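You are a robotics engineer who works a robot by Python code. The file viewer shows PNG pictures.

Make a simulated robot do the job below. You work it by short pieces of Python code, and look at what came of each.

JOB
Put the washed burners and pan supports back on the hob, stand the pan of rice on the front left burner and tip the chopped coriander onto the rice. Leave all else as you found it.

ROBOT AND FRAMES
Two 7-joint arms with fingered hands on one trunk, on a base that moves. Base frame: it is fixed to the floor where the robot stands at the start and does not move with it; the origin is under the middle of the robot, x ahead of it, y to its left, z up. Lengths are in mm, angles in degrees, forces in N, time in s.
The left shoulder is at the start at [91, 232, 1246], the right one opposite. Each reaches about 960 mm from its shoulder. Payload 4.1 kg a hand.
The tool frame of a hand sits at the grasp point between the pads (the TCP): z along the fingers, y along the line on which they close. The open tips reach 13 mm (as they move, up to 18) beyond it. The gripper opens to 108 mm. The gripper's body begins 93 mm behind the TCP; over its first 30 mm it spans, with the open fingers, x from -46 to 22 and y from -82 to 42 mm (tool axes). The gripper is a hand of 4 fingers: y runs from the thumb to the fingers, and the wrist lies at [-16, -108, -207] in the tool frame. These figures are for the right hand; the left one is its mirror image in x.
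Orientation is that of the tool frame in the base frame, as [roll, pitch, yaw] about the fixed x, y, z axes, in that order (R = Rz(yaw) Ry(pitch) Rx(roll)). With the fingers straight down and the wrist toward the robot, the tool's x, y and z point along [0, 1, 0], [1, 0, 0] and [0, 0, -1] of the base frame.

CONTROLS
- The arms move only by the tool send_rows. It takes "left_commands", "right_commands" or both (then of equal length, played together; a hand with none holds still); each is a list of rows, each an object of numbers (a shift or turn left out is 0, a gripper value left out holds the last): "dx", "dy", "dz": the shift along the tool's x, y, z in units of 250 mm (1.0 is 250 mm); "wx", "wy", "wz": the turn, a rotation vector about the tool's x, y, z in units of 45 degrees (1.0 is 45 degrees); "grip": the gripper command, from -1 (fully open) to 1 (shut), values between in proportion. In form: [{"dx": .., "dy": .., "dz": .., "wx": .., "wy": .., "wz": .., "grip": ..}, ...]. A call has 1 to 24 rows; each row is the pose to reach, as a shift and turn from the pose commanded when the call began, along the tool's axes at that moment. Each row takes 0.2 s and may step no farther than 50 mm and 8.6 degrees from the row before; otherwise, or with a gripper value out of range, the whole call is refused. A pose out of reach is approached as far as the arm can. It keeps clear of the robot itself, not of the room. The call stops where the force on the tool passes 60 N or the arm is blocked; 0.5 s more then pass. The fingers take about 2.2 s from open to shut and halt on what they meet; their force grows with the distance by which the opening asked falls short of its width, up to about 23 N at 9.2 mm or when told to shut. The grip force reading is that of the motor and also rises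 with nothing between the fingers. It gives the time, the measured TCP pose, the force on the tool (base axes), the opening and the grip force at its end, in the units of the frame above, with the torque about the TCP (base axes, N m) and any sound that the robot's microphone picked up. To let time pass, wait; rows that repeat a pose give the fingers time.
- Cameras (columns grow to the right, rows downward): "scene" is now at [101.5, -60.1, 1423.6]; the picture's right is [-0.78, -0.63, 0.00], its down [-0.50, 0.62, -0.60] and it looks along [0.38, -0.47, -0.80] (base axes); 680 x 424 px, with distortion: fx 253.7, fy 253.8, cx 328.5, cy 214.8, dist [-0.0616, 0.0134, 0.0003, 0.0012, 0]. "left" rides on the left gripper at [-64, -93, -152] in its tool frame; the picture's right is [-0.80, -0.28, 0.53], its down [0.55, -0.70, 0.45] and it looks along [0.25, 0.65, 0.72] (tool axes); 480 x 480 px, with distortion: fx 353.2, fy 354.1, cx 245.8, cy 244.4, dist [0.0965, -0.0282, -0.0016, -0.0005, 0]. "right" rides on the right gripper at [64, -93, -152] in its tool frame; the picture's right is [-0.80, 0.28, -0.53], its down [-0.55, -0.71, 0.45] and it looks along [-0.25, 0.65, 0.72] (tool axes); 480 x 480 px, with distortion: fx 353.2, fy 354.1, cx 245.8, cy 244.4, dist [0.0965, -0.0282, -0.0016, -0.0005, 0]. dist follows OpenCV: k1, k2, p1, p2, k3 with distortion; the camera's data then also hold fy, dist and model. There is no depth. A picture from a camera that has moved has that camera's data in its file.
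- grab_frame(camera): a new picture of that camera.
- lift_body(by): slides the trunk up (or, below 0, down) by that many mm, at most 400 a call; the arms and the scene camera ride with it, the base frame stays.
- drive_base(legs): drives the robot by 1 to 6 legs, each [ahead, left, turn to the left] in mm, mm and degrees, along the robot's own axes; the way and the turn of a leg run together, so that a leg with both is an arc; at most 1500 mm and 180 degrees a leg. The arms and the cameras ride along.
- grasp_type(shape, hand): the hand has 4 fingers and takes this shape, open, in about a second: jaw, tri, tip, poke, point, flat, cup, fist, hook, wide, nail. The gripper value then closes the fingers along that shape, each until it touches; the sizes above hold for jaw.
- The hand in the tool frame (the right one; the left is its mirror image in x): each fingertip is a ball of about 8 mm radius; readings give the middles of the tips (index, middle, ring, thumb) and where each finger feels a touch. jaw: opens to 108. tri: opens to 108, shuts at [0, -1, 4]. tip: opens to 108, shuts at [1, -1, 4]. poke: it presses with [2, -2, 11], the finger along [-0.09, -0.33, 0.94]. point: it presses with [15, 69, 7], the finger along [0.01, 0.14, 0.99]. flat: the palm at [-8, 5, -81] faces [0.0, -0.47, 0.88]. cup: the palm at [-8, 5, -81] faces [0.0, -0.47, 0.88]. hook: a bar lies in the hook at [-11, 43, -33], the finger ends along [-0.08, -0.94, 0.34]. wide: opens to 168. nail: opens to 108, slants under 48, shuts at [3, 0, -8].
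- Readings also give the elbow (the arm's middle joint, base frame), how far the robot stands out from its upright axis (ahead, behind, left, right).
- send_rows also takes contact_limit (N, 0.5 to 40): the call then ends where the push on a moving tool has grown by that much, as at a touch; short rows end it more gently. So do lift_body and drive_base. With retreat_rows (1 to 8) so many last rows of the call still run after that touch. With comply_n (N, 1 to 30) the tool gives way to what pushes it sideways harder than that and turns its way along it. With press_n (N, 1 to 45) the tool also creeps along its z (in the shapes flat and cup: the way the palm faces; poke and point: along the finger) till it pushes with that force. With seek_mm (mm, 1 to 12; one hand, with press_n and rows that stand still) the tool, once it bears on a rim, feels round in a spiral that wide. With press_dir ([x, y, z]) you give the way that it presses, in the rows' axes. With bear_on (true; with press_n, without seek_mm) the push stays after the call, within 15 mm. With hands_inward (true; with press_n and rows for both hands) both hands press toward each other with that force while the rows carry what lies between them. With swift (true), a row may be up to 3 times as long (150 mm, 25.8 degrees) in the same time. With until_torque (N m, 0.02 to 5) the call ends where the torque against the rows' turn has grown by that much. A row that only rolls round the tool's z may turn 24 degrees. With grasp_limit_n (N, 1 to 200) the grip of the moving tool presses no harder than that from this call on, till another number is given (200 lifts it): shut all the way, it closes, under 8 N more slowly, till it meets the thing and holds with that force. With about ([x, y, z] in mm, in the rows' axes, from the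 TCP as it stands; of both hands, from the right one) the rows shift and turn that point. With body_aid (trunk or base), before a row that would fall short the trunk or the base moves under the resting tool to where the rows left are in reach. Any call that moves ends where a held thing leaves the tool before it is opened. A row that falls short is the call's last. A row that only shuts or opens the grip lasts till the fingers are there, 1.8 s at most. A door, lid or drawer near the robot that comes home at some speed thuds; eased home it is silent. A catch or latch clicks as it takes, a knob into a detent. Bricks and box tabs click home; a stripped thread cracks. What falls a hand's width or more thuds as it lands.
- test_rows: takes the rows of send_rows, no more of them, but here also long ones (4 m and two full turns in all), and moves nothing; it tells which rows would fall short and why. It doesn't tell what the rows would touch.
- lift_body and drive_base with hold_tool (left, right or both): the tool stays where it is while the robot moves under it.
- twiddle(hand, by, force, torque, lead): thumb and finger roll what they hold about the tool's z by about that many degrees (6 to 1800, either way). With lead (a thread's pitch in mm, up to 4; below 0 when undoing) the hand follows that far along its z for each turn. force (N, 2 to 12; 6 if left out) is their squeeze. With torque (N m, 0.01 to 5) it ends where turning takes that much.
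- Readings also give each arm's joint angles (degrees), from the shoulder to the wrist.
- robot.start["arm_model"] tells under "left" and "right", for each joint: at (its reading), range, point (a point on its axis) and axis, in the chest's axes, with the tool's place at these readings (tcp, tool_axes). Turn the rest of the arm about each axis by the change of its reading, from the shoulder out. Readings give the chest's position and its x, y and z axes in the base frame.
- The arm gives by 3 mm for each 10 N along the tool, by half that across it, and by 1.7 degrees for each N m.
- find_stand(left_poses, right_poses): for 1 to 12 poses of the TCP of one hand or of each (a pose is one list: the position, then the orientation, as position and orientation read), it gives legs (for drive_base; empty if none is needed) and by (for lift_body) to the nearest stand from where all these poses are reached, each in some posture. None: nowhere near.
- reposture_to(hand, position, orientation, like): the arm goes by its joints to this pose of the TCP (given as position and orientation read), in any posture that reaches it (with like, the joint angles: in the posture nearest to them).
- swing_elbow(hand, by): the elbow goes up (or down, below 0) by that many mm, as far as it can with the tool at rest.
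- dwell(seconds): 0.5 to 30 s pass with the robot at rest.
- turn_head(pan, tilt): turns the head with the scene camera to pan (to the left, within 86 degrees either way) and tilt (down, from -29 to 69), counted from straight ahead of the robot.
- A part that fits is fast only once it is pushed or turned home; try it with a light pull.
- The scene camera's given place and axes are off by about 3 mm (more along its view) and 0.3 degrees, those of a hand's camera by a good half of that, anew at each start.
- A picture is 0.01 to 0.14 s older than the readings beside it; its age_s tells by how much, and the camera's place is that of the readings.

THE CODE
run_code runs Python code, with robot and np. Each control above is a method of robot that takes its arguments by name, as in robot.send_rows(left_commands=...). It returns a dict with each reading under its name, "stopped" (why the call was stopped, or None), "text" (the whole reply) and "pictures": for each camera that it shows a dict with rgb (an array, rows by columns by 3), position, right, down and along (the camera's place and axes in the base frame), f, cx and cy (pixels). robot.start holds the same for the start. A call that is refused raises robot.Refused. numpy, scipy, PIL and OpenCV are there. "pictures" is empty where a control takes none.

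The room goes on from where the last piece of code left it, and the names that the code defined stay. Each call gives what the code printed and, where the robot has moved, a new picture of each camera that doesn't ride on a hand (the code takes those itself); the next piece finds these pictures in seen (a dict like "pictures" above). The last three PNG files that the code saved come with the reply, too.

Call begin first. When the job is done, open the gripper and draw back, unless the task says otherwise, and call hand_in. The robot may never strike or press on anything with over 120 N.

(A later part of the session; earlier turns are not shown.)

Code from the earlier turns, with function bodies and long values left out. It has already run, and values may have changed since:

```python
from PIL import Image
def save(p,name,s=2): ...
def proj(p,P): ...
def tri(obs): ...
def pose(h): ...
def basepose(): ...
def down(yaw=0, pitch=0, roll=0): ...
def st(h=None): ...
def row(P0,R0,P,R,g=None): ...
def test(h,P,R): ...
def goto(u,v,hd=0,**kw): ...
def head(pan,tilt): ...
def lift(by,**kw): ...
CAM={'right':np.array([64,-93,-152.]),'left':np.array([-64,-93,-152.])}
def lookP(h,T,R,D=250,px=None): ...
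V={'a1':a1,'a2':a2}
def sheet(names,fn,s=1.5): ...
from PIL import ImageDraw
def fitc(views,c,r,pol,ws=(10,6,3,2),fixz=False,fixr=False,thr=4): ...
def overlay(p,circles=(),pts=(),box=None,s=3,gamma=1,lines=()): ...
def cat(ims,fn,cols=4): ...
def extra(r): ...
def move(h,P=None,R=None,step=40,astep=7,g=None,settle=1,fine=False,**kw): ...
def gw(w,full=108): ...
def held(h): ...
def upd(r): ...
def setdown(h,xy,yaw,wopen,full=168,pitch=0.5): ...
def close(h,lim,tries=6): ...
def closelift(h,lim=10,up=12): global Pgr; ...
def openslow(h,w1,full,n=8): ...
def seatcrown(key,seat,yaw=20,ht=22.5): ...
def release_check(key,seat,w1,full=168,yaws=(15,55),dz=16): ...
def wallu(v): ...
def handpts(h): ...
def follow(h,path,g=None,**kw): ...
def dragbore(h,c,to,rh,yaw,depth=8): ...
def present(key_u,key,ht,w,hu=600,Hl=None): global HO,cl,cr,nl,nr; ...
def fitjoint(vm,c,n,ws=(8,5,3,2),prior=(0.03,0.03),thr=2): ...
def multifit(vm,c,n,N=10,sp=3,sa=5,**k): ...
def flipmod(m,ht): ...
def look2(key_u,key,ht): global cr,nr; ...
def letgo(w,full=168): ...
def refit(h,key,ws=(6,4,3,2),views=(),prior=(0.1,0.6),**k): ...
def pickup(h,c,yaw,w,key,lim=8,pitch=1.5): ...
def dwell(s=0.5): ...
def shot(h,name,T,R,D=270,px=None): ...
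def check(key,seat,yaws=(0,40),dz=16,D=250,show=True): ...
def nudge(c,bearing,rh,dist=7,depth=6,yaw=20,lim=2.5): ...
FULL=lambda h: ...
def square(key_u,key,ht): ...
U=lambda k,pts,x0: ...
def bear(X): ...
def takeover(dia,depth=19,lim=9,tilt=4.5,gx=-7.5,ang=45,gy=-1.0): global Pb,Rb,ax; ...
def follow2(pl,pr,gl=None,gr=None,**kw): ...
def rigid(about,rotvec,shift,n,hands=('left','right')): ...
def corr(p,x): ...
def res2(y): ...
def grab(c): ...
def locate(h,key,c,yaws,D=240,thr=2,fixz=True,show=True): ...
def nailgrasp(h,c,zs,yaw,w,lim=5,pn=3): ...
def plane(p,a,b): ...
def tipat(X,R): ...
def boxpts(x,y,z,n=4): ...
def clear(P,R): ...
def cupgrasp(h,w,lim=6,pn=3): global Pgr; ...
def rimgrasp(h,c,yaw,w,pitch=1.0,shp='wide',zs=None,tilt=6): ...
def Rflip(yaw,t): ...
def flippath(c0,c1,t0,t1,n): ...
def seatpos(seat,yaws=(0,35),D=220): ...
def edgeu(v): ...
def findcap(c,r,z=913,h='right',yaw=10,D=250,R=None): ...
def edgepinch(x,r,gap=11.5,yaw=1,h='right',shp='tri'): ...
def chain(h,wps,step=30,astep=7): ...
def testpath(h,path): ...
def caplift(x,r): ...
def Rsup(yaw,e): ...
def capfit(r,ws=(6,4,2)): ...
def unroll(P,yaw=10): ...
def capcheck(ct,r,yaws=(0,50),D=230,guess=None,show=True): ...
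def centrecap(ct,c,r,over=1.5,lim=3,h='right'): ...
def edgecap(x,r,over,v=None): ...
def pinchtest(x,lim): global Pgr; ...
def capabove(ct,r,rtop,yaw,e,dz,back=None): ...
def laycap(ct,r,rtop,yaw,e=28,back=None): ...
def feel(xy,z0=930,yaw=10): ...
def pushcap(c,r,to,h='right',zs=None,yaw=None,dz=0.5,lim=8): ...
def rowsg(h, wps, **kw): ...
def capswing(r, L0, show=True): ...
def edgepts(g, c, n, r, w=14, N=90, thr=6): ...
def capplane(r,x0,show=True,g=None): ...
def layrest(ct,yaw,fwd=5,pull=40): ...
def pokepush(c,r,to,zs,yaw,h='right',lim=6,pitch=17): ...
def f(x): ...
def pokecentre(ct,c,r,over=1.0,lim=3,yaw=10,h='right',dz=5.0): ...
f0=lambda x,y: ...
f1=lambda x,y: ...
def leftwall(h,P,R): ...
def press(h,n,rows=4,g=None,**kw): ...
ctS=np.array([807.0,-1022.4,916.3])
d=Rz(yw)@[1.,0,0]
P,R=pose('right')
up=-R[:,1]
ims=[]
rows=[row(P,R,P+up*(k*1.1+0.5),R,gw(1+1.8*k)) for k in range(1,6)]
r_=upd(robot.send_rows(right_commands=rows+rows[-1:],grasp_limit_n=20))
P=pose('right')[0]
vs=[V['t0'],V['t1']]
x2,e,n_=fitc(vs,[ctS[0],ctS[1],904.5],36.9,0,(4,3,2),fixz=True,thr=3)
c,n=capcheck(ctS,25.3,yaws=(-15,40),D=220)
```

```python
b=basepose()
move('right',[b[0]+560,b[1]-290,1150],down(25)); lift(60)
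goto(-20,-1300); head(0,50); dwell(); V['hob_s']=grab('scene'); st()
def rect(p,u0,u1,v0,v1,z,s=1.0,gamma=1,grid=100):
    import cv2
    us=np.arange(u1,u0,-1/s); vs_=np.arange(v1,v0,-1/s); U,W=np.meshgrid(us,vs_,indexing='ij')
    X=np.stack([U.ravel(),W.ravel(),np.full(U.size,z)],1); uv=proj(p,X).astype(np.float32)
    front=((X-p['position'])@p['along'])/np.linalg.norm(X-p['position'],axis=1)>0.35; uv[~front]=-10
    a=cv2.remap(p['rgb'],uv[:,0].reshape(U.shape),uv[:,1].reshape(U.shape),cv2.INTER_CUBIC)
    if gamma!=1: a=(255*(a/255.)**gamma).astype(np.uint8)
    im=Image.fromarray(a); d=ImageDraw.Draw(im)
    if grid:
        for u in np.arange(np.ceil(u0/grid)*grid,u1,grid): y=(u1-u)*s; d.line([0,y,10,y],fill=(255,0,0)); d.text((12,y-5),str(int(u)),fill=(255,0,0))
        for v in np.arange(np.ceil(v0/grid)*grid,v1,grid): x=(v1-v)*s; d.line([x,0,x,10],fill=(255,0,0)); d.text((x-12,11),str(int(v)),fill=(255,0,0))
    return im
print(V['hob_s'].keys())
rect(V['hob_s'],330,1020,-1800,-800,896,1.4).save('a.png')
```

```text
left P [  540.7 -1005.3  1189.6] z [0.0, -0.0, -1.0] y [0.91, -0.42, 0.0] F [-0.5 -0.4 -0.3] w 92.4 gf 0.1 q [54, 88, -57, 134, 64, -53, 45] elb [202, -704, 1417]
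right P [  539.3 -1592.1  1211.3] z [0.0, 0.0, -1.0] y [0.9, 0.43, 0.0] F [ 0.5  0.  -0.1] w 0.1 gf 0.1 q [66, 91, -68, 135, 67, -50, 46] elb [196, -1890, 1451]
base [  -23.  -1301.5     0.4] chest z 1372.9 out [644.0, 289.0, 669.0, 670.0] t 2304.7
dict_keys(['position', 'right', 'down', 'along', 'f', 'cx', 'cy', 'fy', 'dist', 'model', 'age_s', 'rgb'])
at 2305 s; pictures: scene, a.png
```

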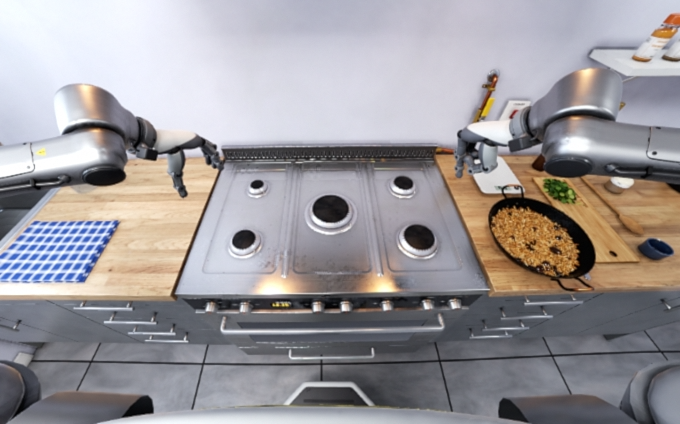

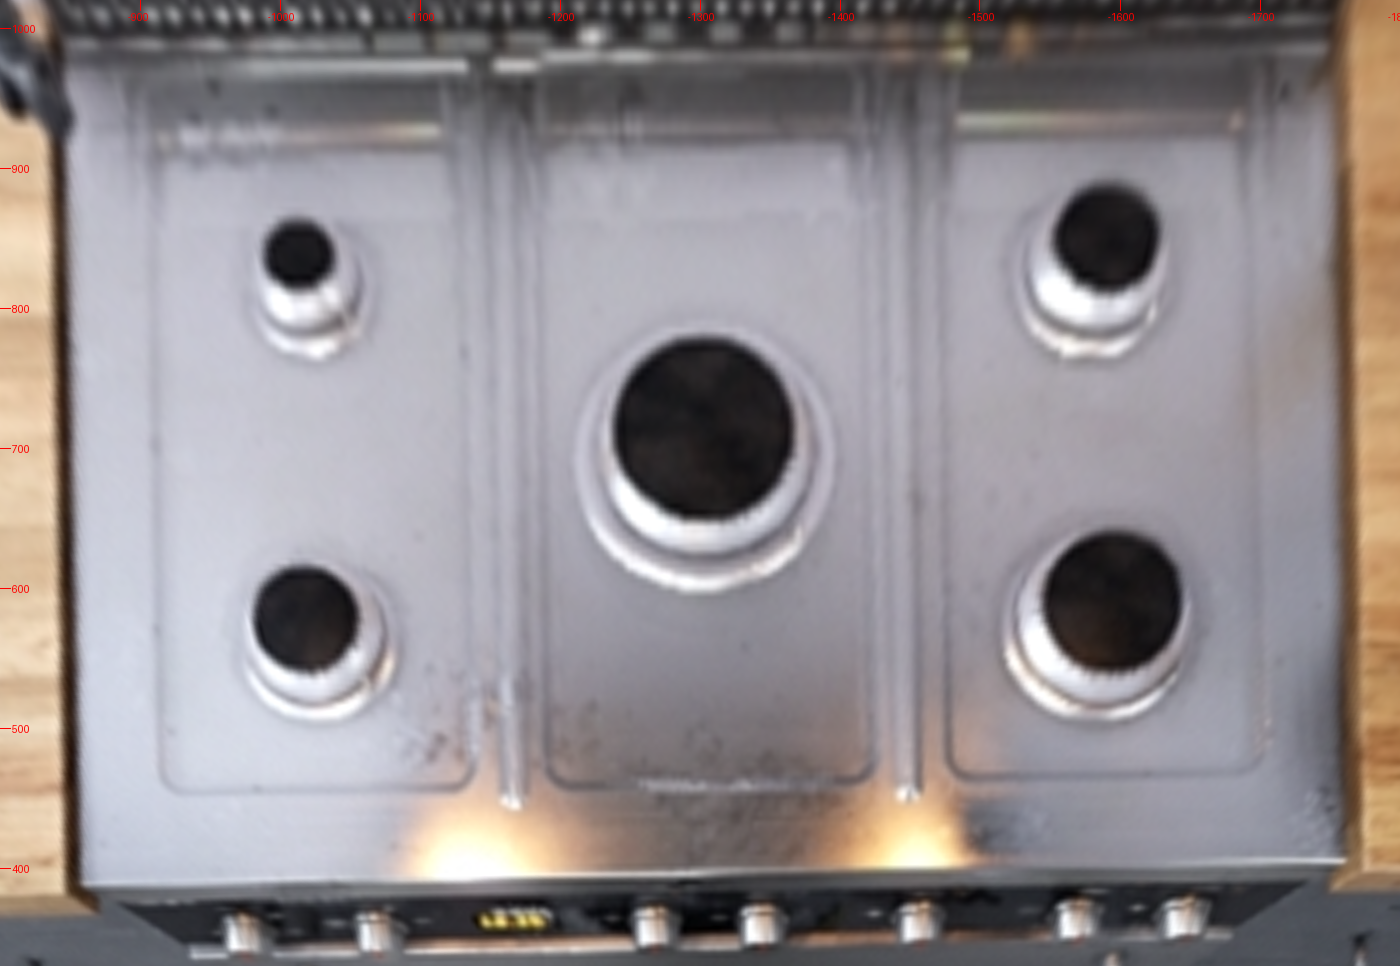

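```python
goto(-170,-620); goto(-170,-620,100); head(70,40); dwell(); V['tab0']=grab('scene'); st(); save(V['tab0'],'a.png')
```

```text
left P [-561.8 -120.8 1190.1] z [0.0, 0.0, -1.0] y [0.25, 0.97, 0.0] F [ 0.1 -0.4 -0.2] w 92.4 gf 0.1 q [54, 88, -57, 134, 64, -53, 45] elb [-791, -510, 1416]
right P [  15.3  -13.3 1209.6] z [0.0, -0.0, -1.0] y [-0.59, 0.81, -0.0] F [0.1 0.6 0.7] w 0.1 gf 0.0 q [66, 91, -68, 135, 67, -50, 46] elb [373, -296, 1452]
base [-171.5 -615.9  101.2] chest z 1371.8 out [644.0, 289.0, 669.0, 670.0] t 2316.1
at 2316 s; pictures: scene, a.png
```

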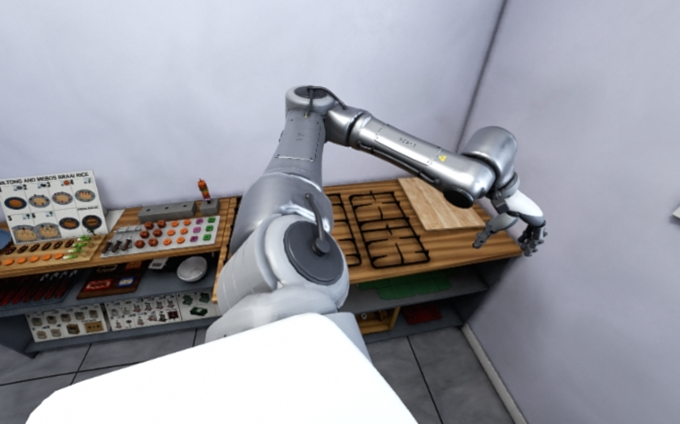

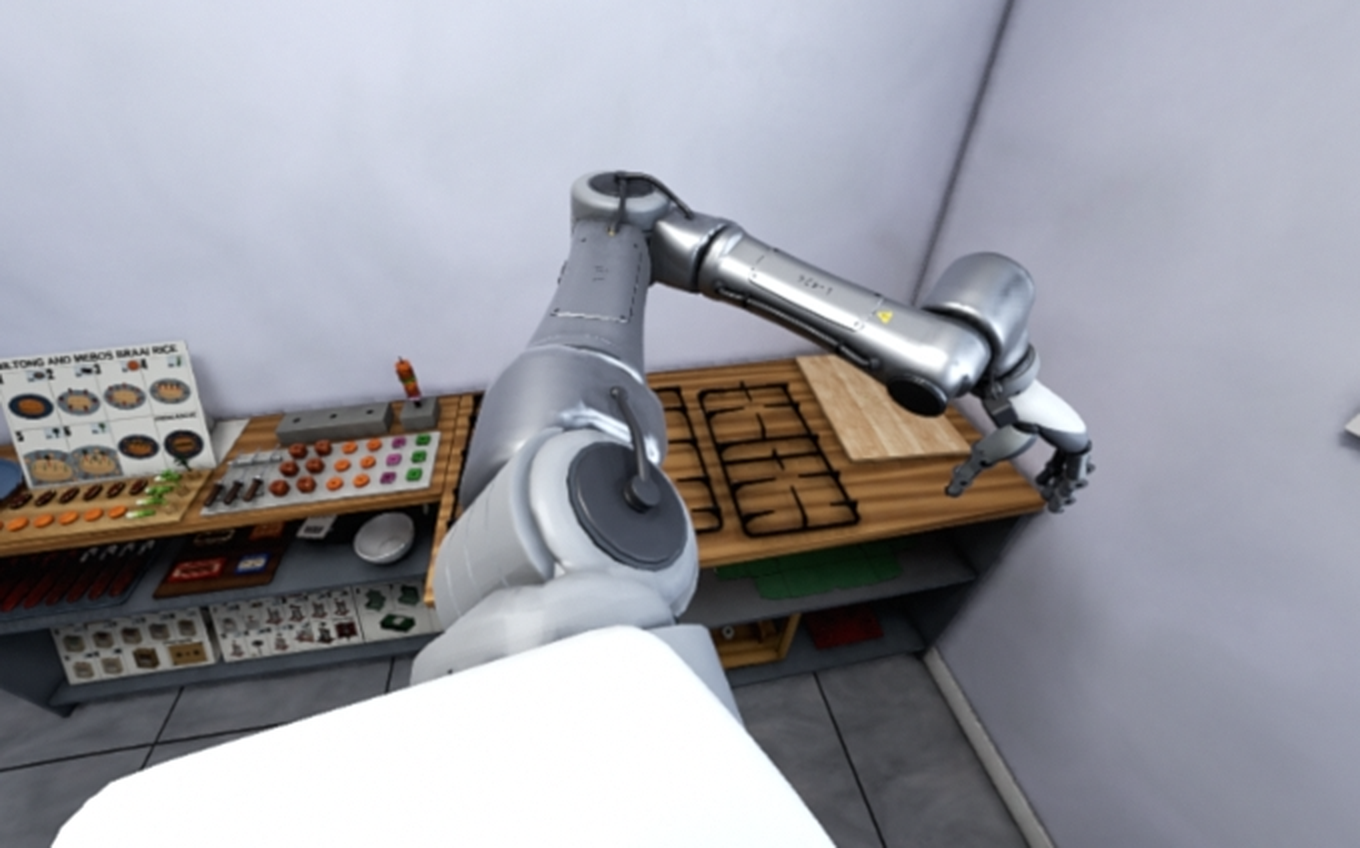

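```python
goto(-170,-620,180); head(0,50); goto(-300,-620,180); dwell(); V['tab1']=grab('scene'); st()
goto(-400,-400,180); dwell(); V['tab2']=grab('scene'); st()
save(V['tab1'],'a.png'); save(V['tab2'],'b.png')
```

```text
left P [-860.1 -914.2 1190.7] z [-0.0, 0.0, -1.0] y [-0.91, 0.42, 0.0] F [-0.3  0.3 -1. ] w 92.4 gf 0.2 q [54, 88, -57, 134, 64, -53, 45] elb [-520, -1216, 1415]
right P [-857.4 -326.5 1209. ] z [0.0, -0.0, -1.0] y [-0.9, -0.43, 0.0] F [ 0.5 -0.2  0.2] w 0.1 gf 0.2 q [66, 91, -68, 135, 67, -50, 46] elb [-514, -29, 1451]
base [-300.9 -622.1 -179.8] chest z 1372.2 out [644.0, 289.0, 669.0, 670.0] t 2324.6
left P [-960.9 -688.8 1188.8] z [-0.0, 0.0, -1.0] y [-0.91, 0.42, 0.0] F [-0.2  0.1 -0.1] w 92.4 gf 0.0 q [54, 88, -57, 134, 64, -53, 45] elb [-622, -992, 1414]
right P [-955.9 -102.  1209.8] z [0.0, -0.0, -1.0] y [-0.91, -0.42, 0.0] F [-0.5  0.1 -0.5] w 0.1 gf 0.1 q [66, 91, -68, 135, 67, -50, 46] elb [-613, 193, 1452]
base [-395.5 -393.8 -179.9] chest z 1372.9 out [645.0, 289.0, 668.0, 670.0] t 2327.6
at 2328 s; pictures: scene, a.png, b.png
```

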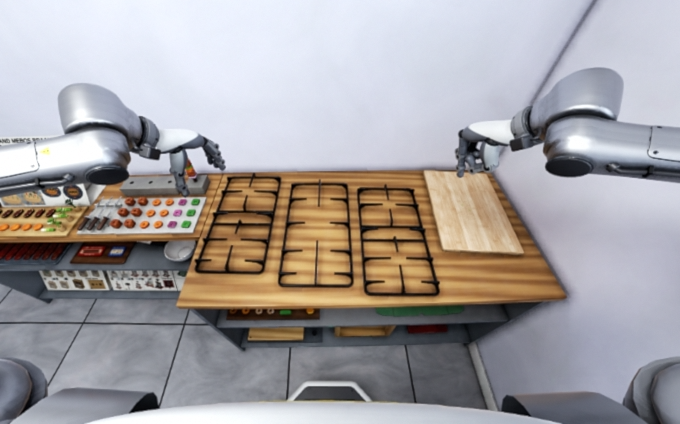

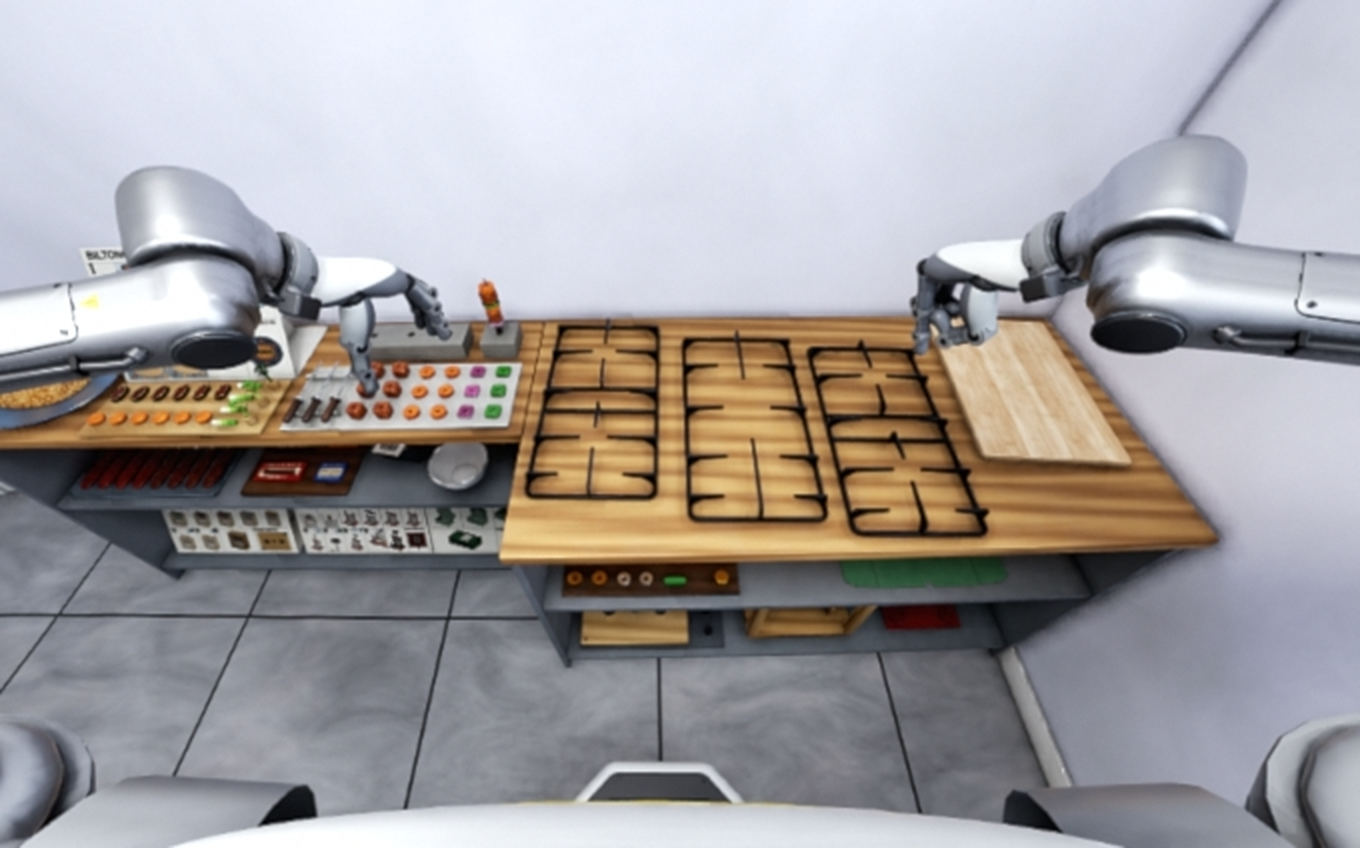

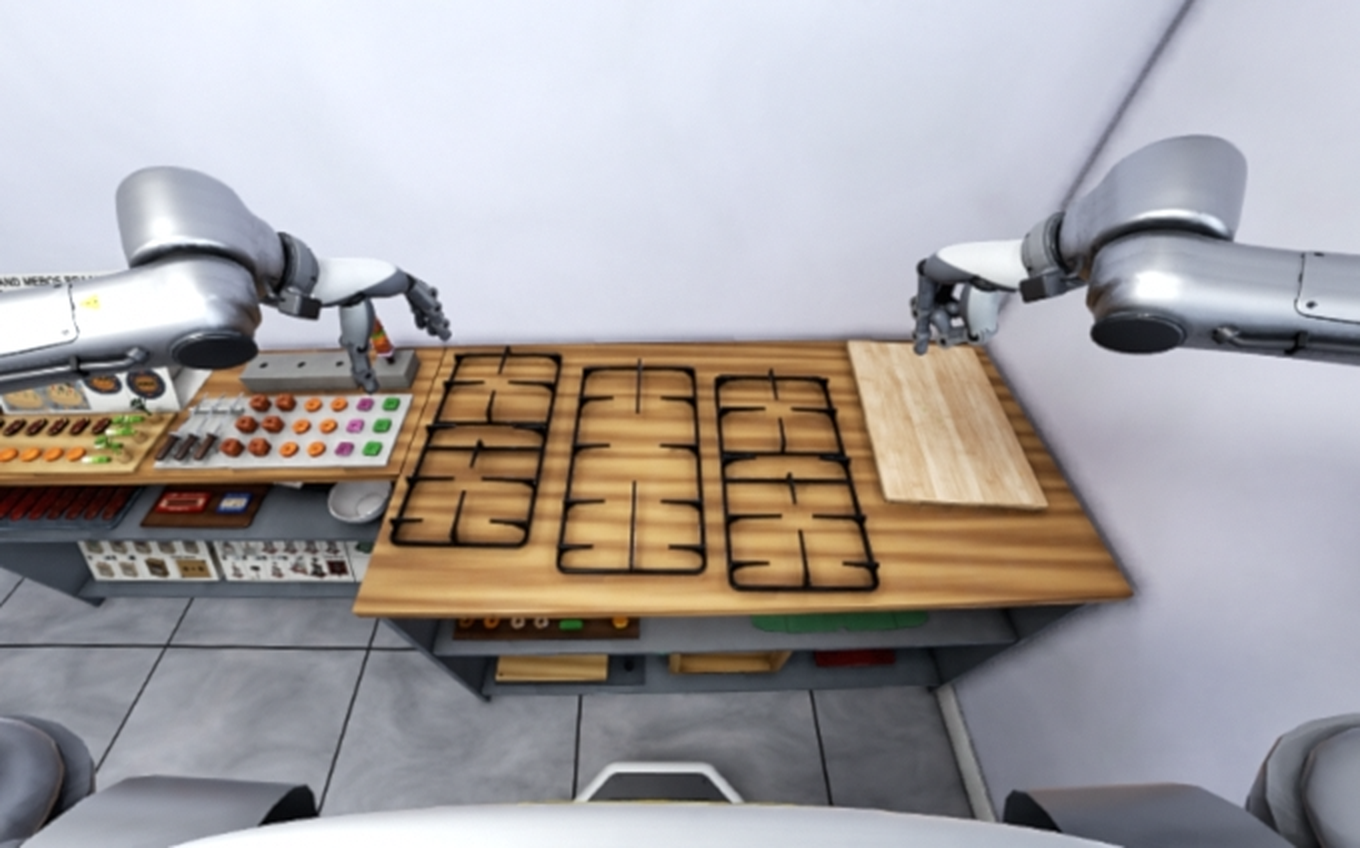

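```python
a,b_=V['tab1'],V['tab2']; f=lambda x,y:(x/2-0.25,y/2-0.25)
for n_,p1,p2 in (('FL corner',(500,559),(353,611)),('FR corner',(1221,540),(1135,593)),('board FR',(1131,463),(1047,506)),('B front mid',(761,519),(632,572)),('B far finger tip',(741,378),(638,413)),('B near finger tip',(752,438),(635,481)),('B far top',(738,330),(640,358))):
    print(n_,tri([(a,*f(*p1)),(b_,*f(*p2))]))
```

```text
FL corner (array([-814.8, -894.1,  773.5]), [1.8, 1.8])
FR corner (array([-838. ,  399.3,  784.4]), [1.1, 1.1])
board FR (array([-998.4,  312.3,  800.9]), [0.5, 0.5])
B front mid (array([-880.4, -440.3,  795.9]), [0.2, 0.2])
B far finger tip (array([-1228.2,  -439.8,   798.5]), [1.9, 1.9])
B near finger tip (array([-1046.9,  -439.7,   815.6]), [0.8, 0.8])
B far top (array([-1360.3,  -437.4,   827.7]), [0.5, 0.5])
at 2328 s; pictures: none, as the robot has not moved
```

```python
lift(-120)
def shot2(h,name,T,R,D,px=None):
    P=lookP(h,T,R,D,px); path=chain(h,[(P,R)],40,7)
    if not testpath(h,path): return None
    follow(h,path+path[-1:]); dwell(); V[name]=grab(h); st(h); return V[name]
shot2('right','sB1',[-1020,-440,800],down(180+20,0),480,(130,200))
shot2('left','sA1',[-1060,-730,800],down(180-10,0),480,(350,200))
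sheet(['sA1','sB1'],'a.png',1.5)
```

```text
right hand would fall short: row 5, 6 (row 5: joint 3, 4 at its end (1 is at the shoulder); short by 7.0 mm and 0.0 degrees; another posture of the arm reaches the last pose; with body_aid the robot looks for a place from which the rows are in reach)
right fingertips at the last pose, as now bent (base frame): [[-722.0, -558.0, 
left P [-870.6 -853.3 1021. ] z [0.0, -0.0, -1.0] y [-0.98, 0.18, -0.0] F [-0.1  0.1  1.5] w 92.4 gf 0.0 q [32, 114, -62, 135, 48, -25, 58] elb [-481, -997, 1394]
Traceback (most recent call last):
  File "code224", line 9, in <module>
    sheet(['sA1','sB1'],'a.png',1.5)
    ~~~~~^^^^^^^^^^^^^^^^^^^^^^^^^^^
  File "code15", line 12, in sheet
    ims=[Image.fromarray(V[n]['rgb']) for n in names]; ims=[i.resize((int(i.width*s),int(i.height*s)),Image.LANCZOS) for i in ims]
                         ~^^^
KeyError: 'sB1'
at 2332 s; pictures: scene
```

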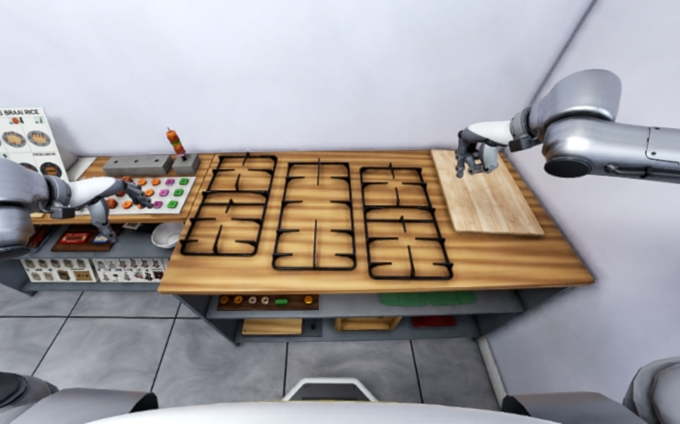

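```python
shot2('right','sC1',[-1100,-150,800],down(180+10,0),470,(130,200))
shot2('right','sB1',[-1130,-440,800],down(180+25,0),470,(130,200))
sheet(['sA1','sB1','sC1'],'a.png',1.3)
```

```text
right P [-926.9  -17.7 1019.2] z [0.0, -0.0, -1.0] y [-0.98, -0.18, -0.0] F [-0.7  0.2  0.3] w 0.1 gf 0.0 q [51, 99, -71, 135, 47, -42, 62] elb [-555, 212, 1331]
right P [-999.  -264.8 1017. ] z [-0.0, 0.0, -1.0] y [-0.91, -0.42, 0.0] F [ 0.4  0.1 -0.4] w 0.1 gf 0.0 q [66, 62, -73, 128, 46, -64, 65] elb [-761, 107, 1232]
at 2337 s; pictures: scene, a.png
```

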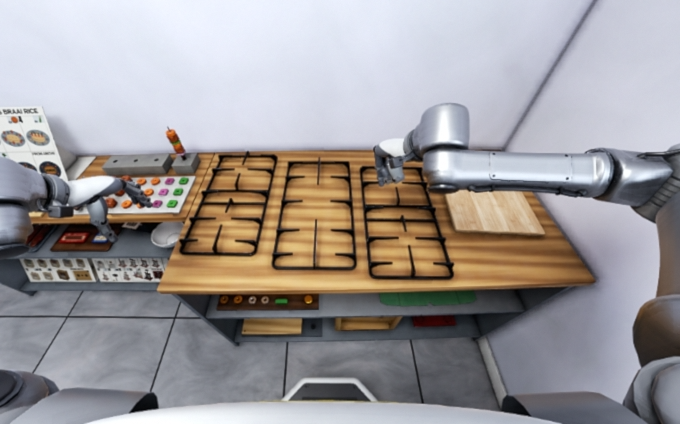

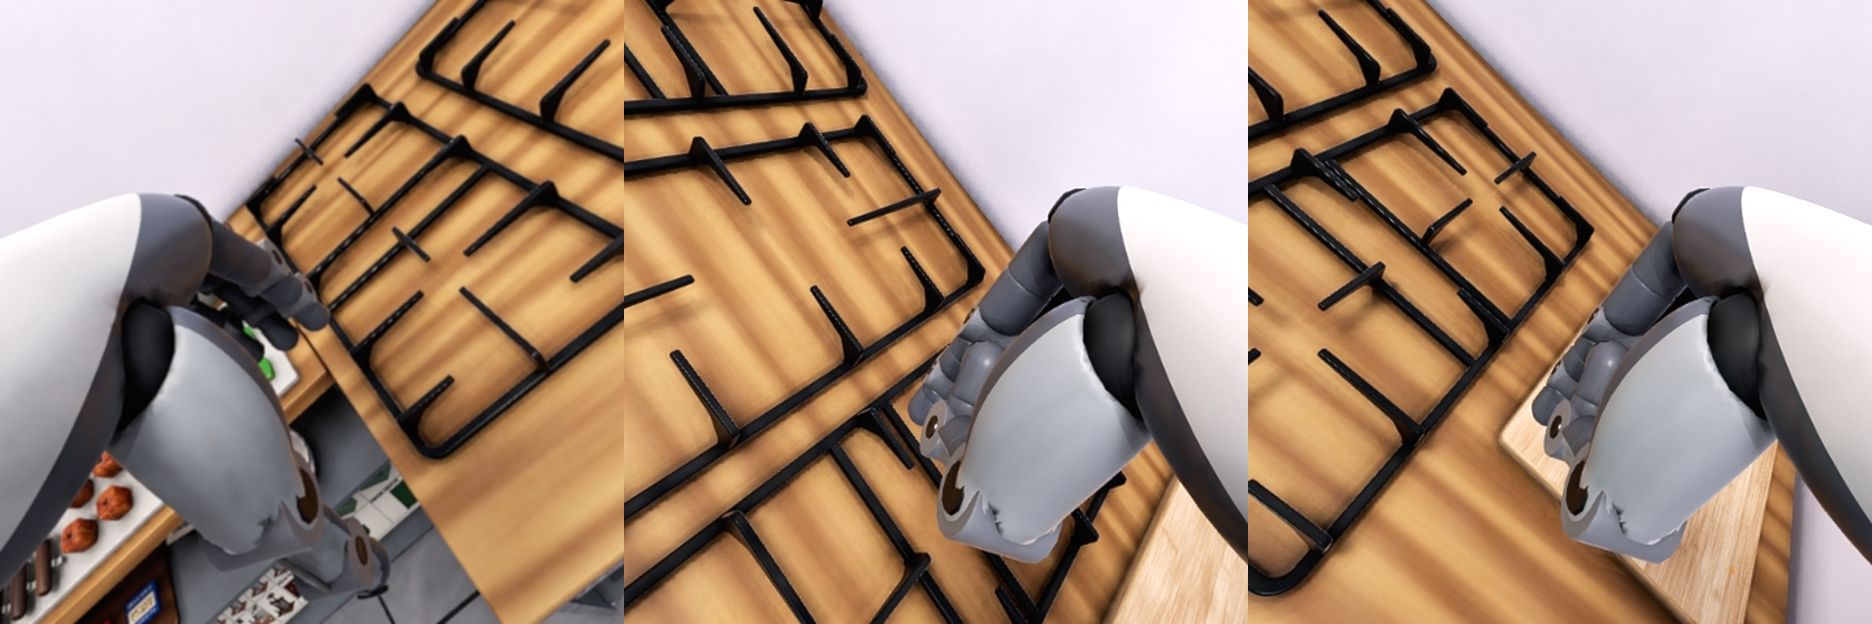

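```python
shot2('right','sB2',[-1040,-440,800],down(180+15,-10),400,(130,200))
shot2('right','sB3',[-1230,-440,800],down(180+35,-10),400,(130,200))
move('right',[-960,-100,1090],down(180+25))
shot2('left','sB4',[-1040,-440,800],down(180-15,-10),400,(360,200))
shot2('left','sA2',[-1240,-750,800],down(180-5,-10),400,(360,200))
shot2('left','sA3',[-1060,-750,800],down(180-5,-10),380,(360,200))
move('left',[-960,-690,1090],down(180-25)); dwell(); V['tab3']=grab('scene')
sheet([k for k in ['sB2','sB3','sB4'] if k in V],'a.png',1.3); sheet([k for k in ['sA2','sA3'] if k in V],'b.png',1.3)
```

```text
right P [-949.3 -318.6  986.8] z [0.16, 0.05, -0.99] y [-0.95, -0.25, -0.17] F [ 0.2  0.2 -0.5] w 0.1 gf 0.1 q [69, 51, -76, 130, 50, -80, 81] elb [-803, 50, 1216]
right P [-1183.9  -292.6   984.7] z [0.15, 0.1, -0.98] y [-0.81, -0.56, -0.18] F [ 0.6 -0.5  0.3] w 0.1 gf 0.0 q [77, 38, -73, 74, 78, -59, 19] elb [-853, -43, 1234]
left P [-950.3 -559.4  987.7] z [0.16, -0.04, -0.99] y [-0.95, 0.25, -0.17] F [-0.5  0.3 -0.4] w 92.4 gf 0.1 q [59, 61, -66, 132, 51, -78, 70] elb [-744, -908, 1200]
left P [-1128.7  -853.3   988.2] z [0.18, -0.02, -0.98] y [-0.98, 0.09, -0.18] F [0.4 0.2 0.9] w 92.4 gf 0.1 q [58, 68, -60, 84, 74, -60, 25] elb [-714, -940, 1235]
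left P [-957.  -851.2  968.5] z [0.18, -0.02, -0.98] y [-0.98, 0.09, -0.18] F [ 0.3 -0.6 -0.3] w 92.4 gf 0.0 q [39, 90, -56, 119, 65, -50, 44] elb [-580, -1010, 1279]
at 2353 s; pictures: scene, a.png, b.png
```

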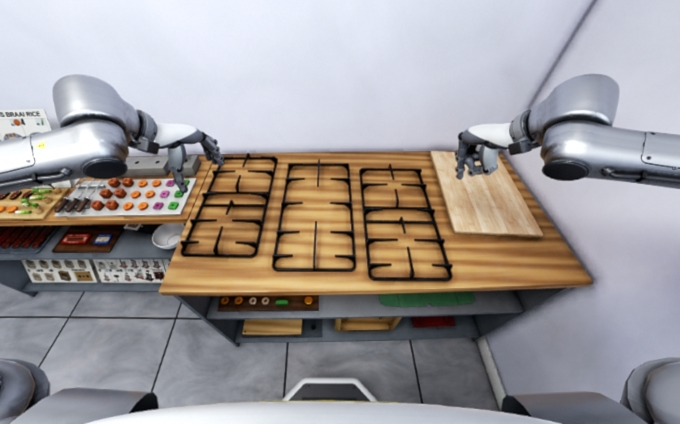

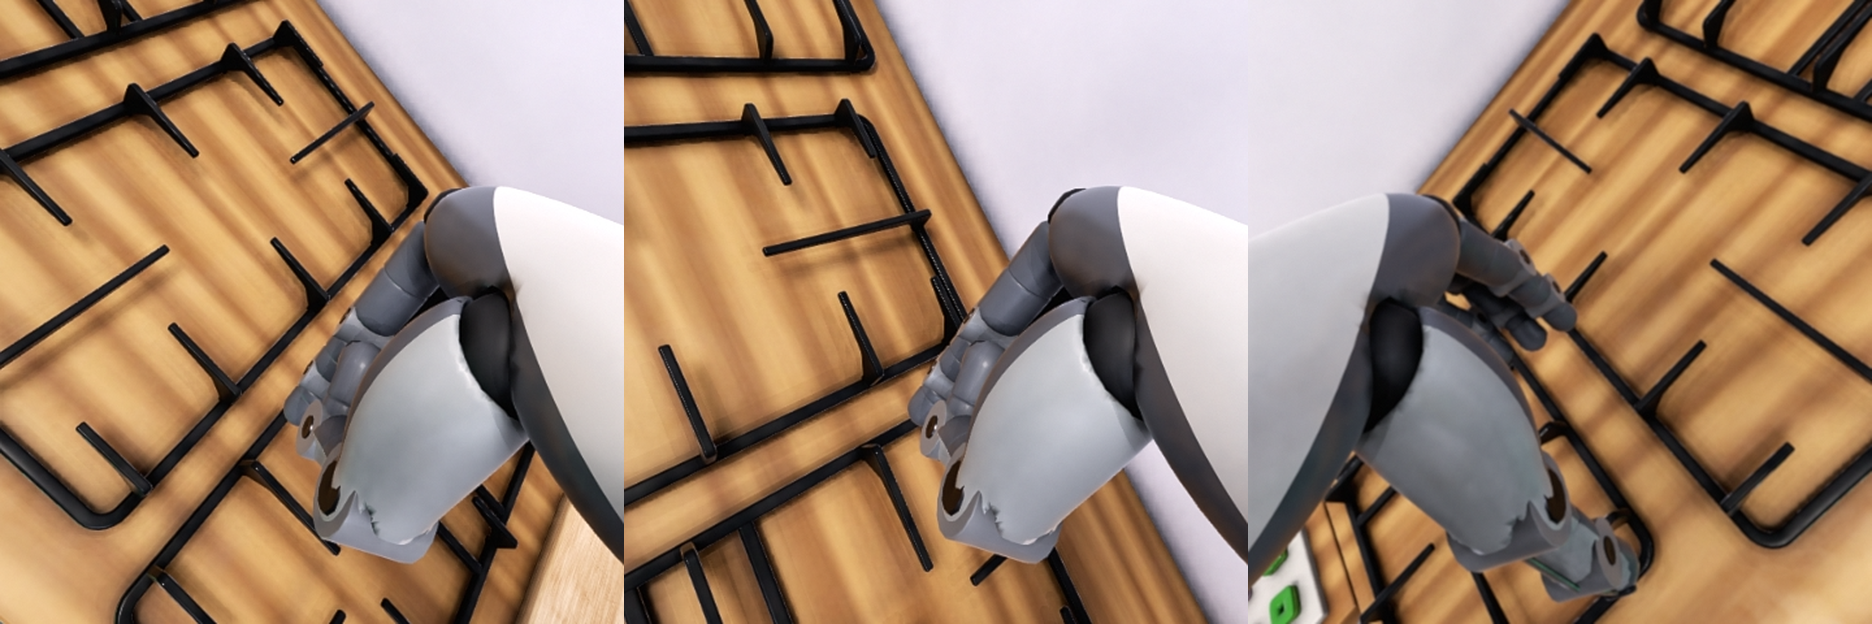

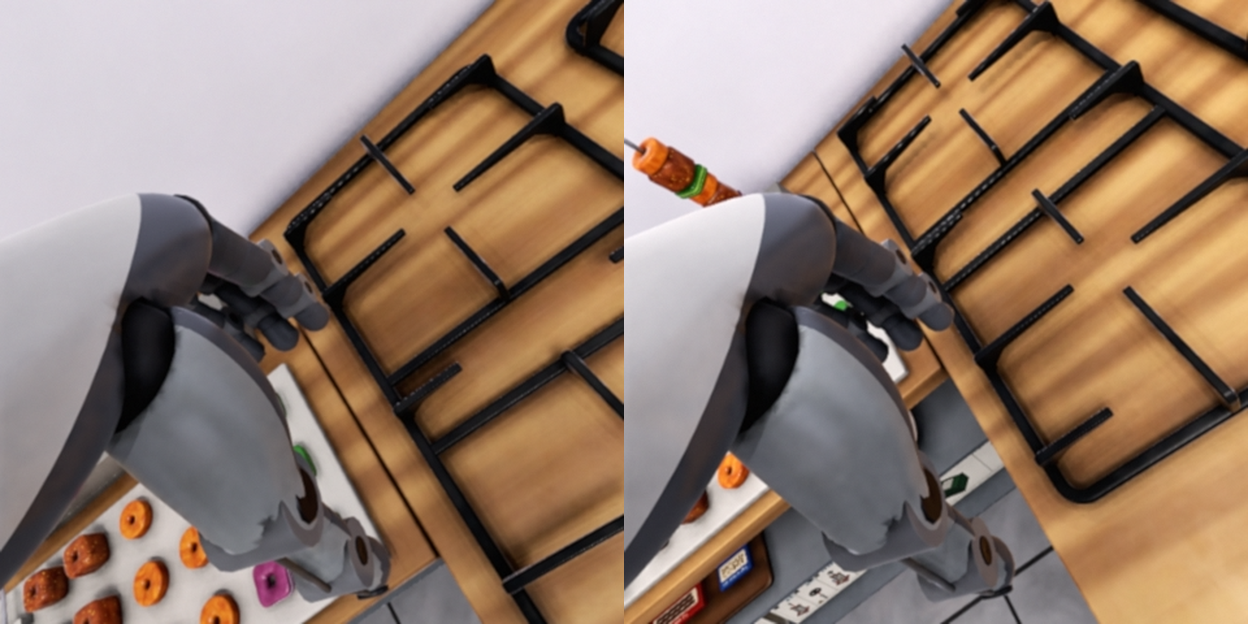

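```python
g=lambda x,y,k=0:((x-624*k)/1.3-0.1,y/1.3-0.1)
B2,B3,B4,B1=V['sB2'],V['sB3'],V['sB4'],V['sB1']
print('near long finger tip',tri([(B2,*g(165,248)),(B4,*g(1715,262,2)),(B1,*g(690,278,1))]))
print('far long finger tip',tri([(B2,*g(293,159)),(B3,*g(766,250,1)),(B4,*g(1589,169,2))]))
print('right mid finger tip',tri([(B2,*g(275,240)),(B3,*g(665,347,1)),(B1,*g(815,288,1))]))
print('near right corner of frame',tri([(B2,*g(100,520)),(V['tab3'],354,268)]))
A2,A3=V['sA2'],V['sA3']
print('A far burner tips',tri([(A2,*g(457,188)),(A3,*g(971,78,1))]),tri([(A2,*g(402,232)),(A3,*g(928,118,1))]))
print('A crossbar end',tri([(A2,*g(437,449)),(A3,*g(950,286,1))]))
```

```text
near long finger tip (array([-1037.3,  -442.7,   818.3]), [0.4, 0.1, 0.3])
far long finger tip (array([-1206.5,  -442.7,   816.9]), [0.6, 0.4, 0.4])
right mid finger tip (array([-1122.9,  -395. ,   816.7]), [0.9, 0.5, 0.3])
near right corner of frame (array([-882.1, -326.9,  802.6]), [2.4, 2.4])
A far burner tips (array([-1292.7,  -721.7,   814.1]), [0.0, 0.0]) (array([-1293.5,  -777.3,   814.7]), [0.2, 0.2])
A crossbar end (array([-1137. ,  -860.1,   784.6]), [2.0, 2.0])
at 2353 s; pictures: none, as the robot has not moved
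```

```python
def rect2(p,u0,u1,v0,v1,z,s=1.0,gamma=1,grid=50,flip=True):
    import cv2
    us=np.arange(u0,u1,1/s) if flip else np.arange(u1,u0,-1/s); vs_=np.arange(v0,v1,1/s) if flip else np.arange(v1,v0,-1/s)
    U,W=np.meshgrid(us,vs_,indexing='ij')
    X=np.stack([U.ravel(),W.ravel(),np.full(U.size,z)],1); uv=proj(p,X).astype(np.float32)
    front=((X-p['position'])@p['along'])/np.linalg.norm(X-p['position'],axis=1)>(0.35 if p['rgb'].shape[1]>500 else 0.68); uv[~front]=-10
    a=cv2.remap(p['rgb'],uv[:,0].reshape(U.shape),uv[:,1].reshape(U.shape),cv2.INTER_CUBIC)
    if gamma!=1: a=(255*(a/255.)**gamma).astype(np.uint8)
    im=Image.fromarray(a); d=ImageDraw.Draw(im)
    for u in np.arange(np.ceil(u0/grid)*grid,u1,grid): y=((u-u0) if flip else (u1-u))*s; d.line([0,y,8,y],fill=(0,255,255)); d.text((10,y-5),str(int(u)),fill=(0,255,255))
    for v in np.arange(np.ceil(v0/grid)*grid,v1,grid): x=((v-v0) if flip else (v1-v))*s; d.line([x,0,x,8],fill=(0,255,255)); d.text((x-12,9),str(int(v)),fill=(0,255,255))
    return im
rect2(V['tab3'],-1450,-800,-950,50,817,1.5).save('a.png')
cat([rect2(V['sA3'],-1430,-880,-900,-600,816,1.5),rect2(V['sB2'],-1400,-850,-590,-290,817,1.5),rect2(V['sC1'],-1370,-820,-310,-10,817,1.5)],'b.png')
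```

```text
at 2353 s; pictures: a.png, b.png
```

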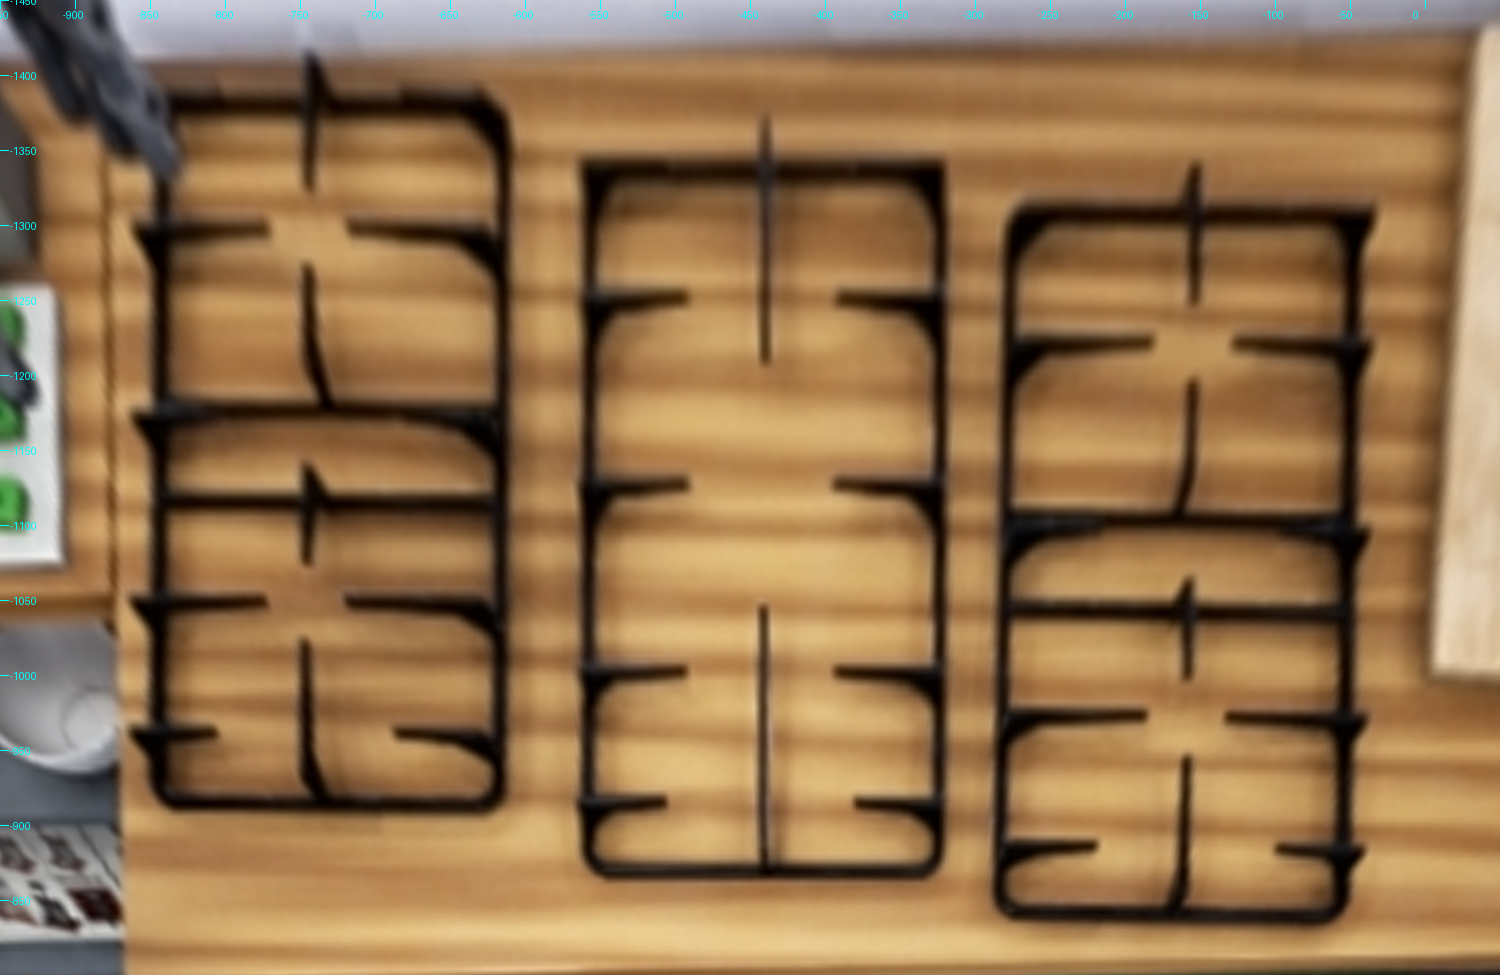

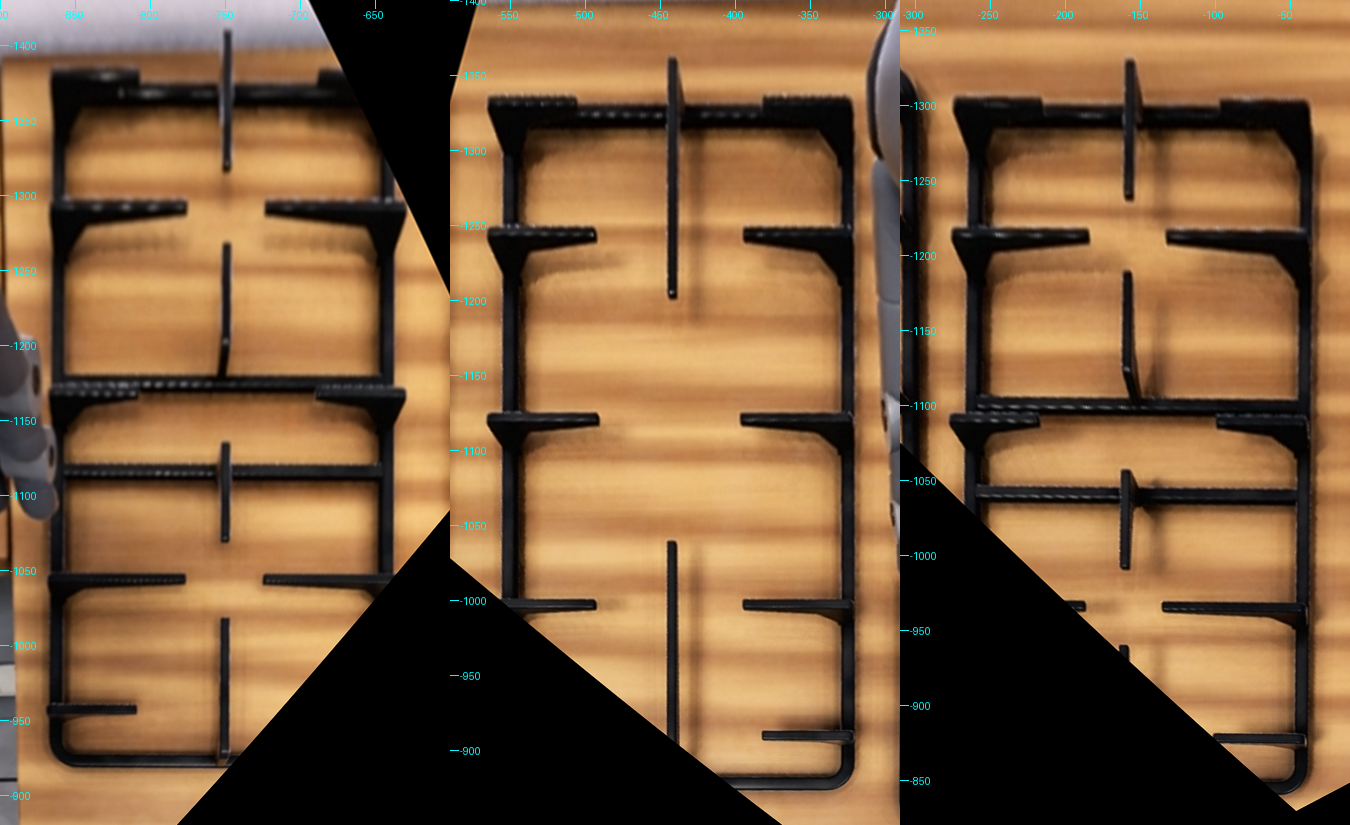

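```python
def rectu(p,u,v0,v1,z0,z1,s=5,gamma=0.6):
    import cv2
    zs=np.arange(z1,z0,-1/s); vs_=np.arange(v0,v1,1/s); Z,W=np.meshgrid(zs,vs_,indexing='ij')
    X=np.stack([np.full(Z.size,u),W.ravel(),Z.ravel()],1); uv=proj(p,X).astype(np.float32)
    a=cv2.remap(p['rgb'],uv[:,0].reshape(Z.shape),uv[:,1].reshape(Z.shape),cv2.INTER_CUBIC); a=(255*(a/255.)**gamma).astype(np.uint8)
    im=Image.fromarray(a); d=ImageDraw.Draw(im)
    for z in np.arange(np.ceil(z0/10)*10,z1,10): y=(z1-z)*s; d.line([0,y,8,y],fill=(0,255,255)); d.text((10,y-5),str(int(z)),fill=(0,255,255))
    for v in np.arange(np.ceil(v0/10)*10,v1,10): x=(v-v0)*s; d.line([x,0,x,8],fill=(0,255,255)); d.text((x-12,9),str(int(v)),fill=(0,255,255))
    return im
goto(-200,-400,180)
T=np.array([-930,-250,800.])
R=down(180-25,25); P=lookP('right',T,R,260,(140,260)); print(P, P+R@CAM['right'], (P+handpts('right')@R.T)[:,2].min())
print(test('right',P,R)[:200])
```

```text
[-846.5 -227.8  847.8] [-738.9 -348.6  946.2] 838.0164744651893
every row is in reach
right fingertips at the last pose, as now bent (base frame): [[-721.0, -506.0, 845.0], [-693.0, -496.0, 892.0], [-685.0, -480.0, 899.0], [-698.0, -512.0, 885.0]]
at 2355 s; pictures: scene
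```

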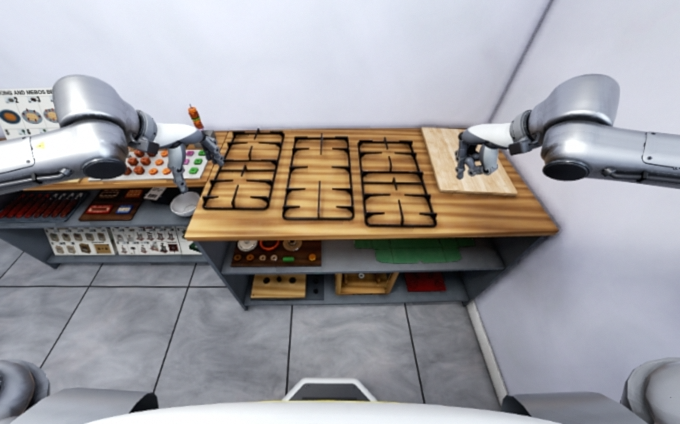

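```python
goto(-100,-400,180)
R=down(180+0,42); P=np.array([-795,-215,835.]); print(P+R@CAM['right'],(P+handpts('right')@R.T).min(0))
path=chain('right',[(P+[30,0,100],R),(P,R)],35,7)
if testpath('right',path):
    follow('right',path+path[-1:]); dwell(); V['prof']=grab('right'); st('right')
    save(V['prof'],'a.png',2)
    cat([rectu(V['prof'],-910,-400,-300,770,830,6),rectu(V['prof'],-997,-400,-300,770,830,6)],'b.png')
```

```text
[-624.2 -279.   885.7] [-804.8 -301.   827.3]
right P [-793.2 -218.   836.5] z [-0.67, -0.0, -0.74] y [-0.74, -0.0, 0.67] F [-0.2  0.1  0. ] w 0.1 gf 0.0 q [27, 39, -62, 88, -48, -50, 108] elb [-359, 43, 996]
at 2361 s; pictures: scene, a.png, b.png
```

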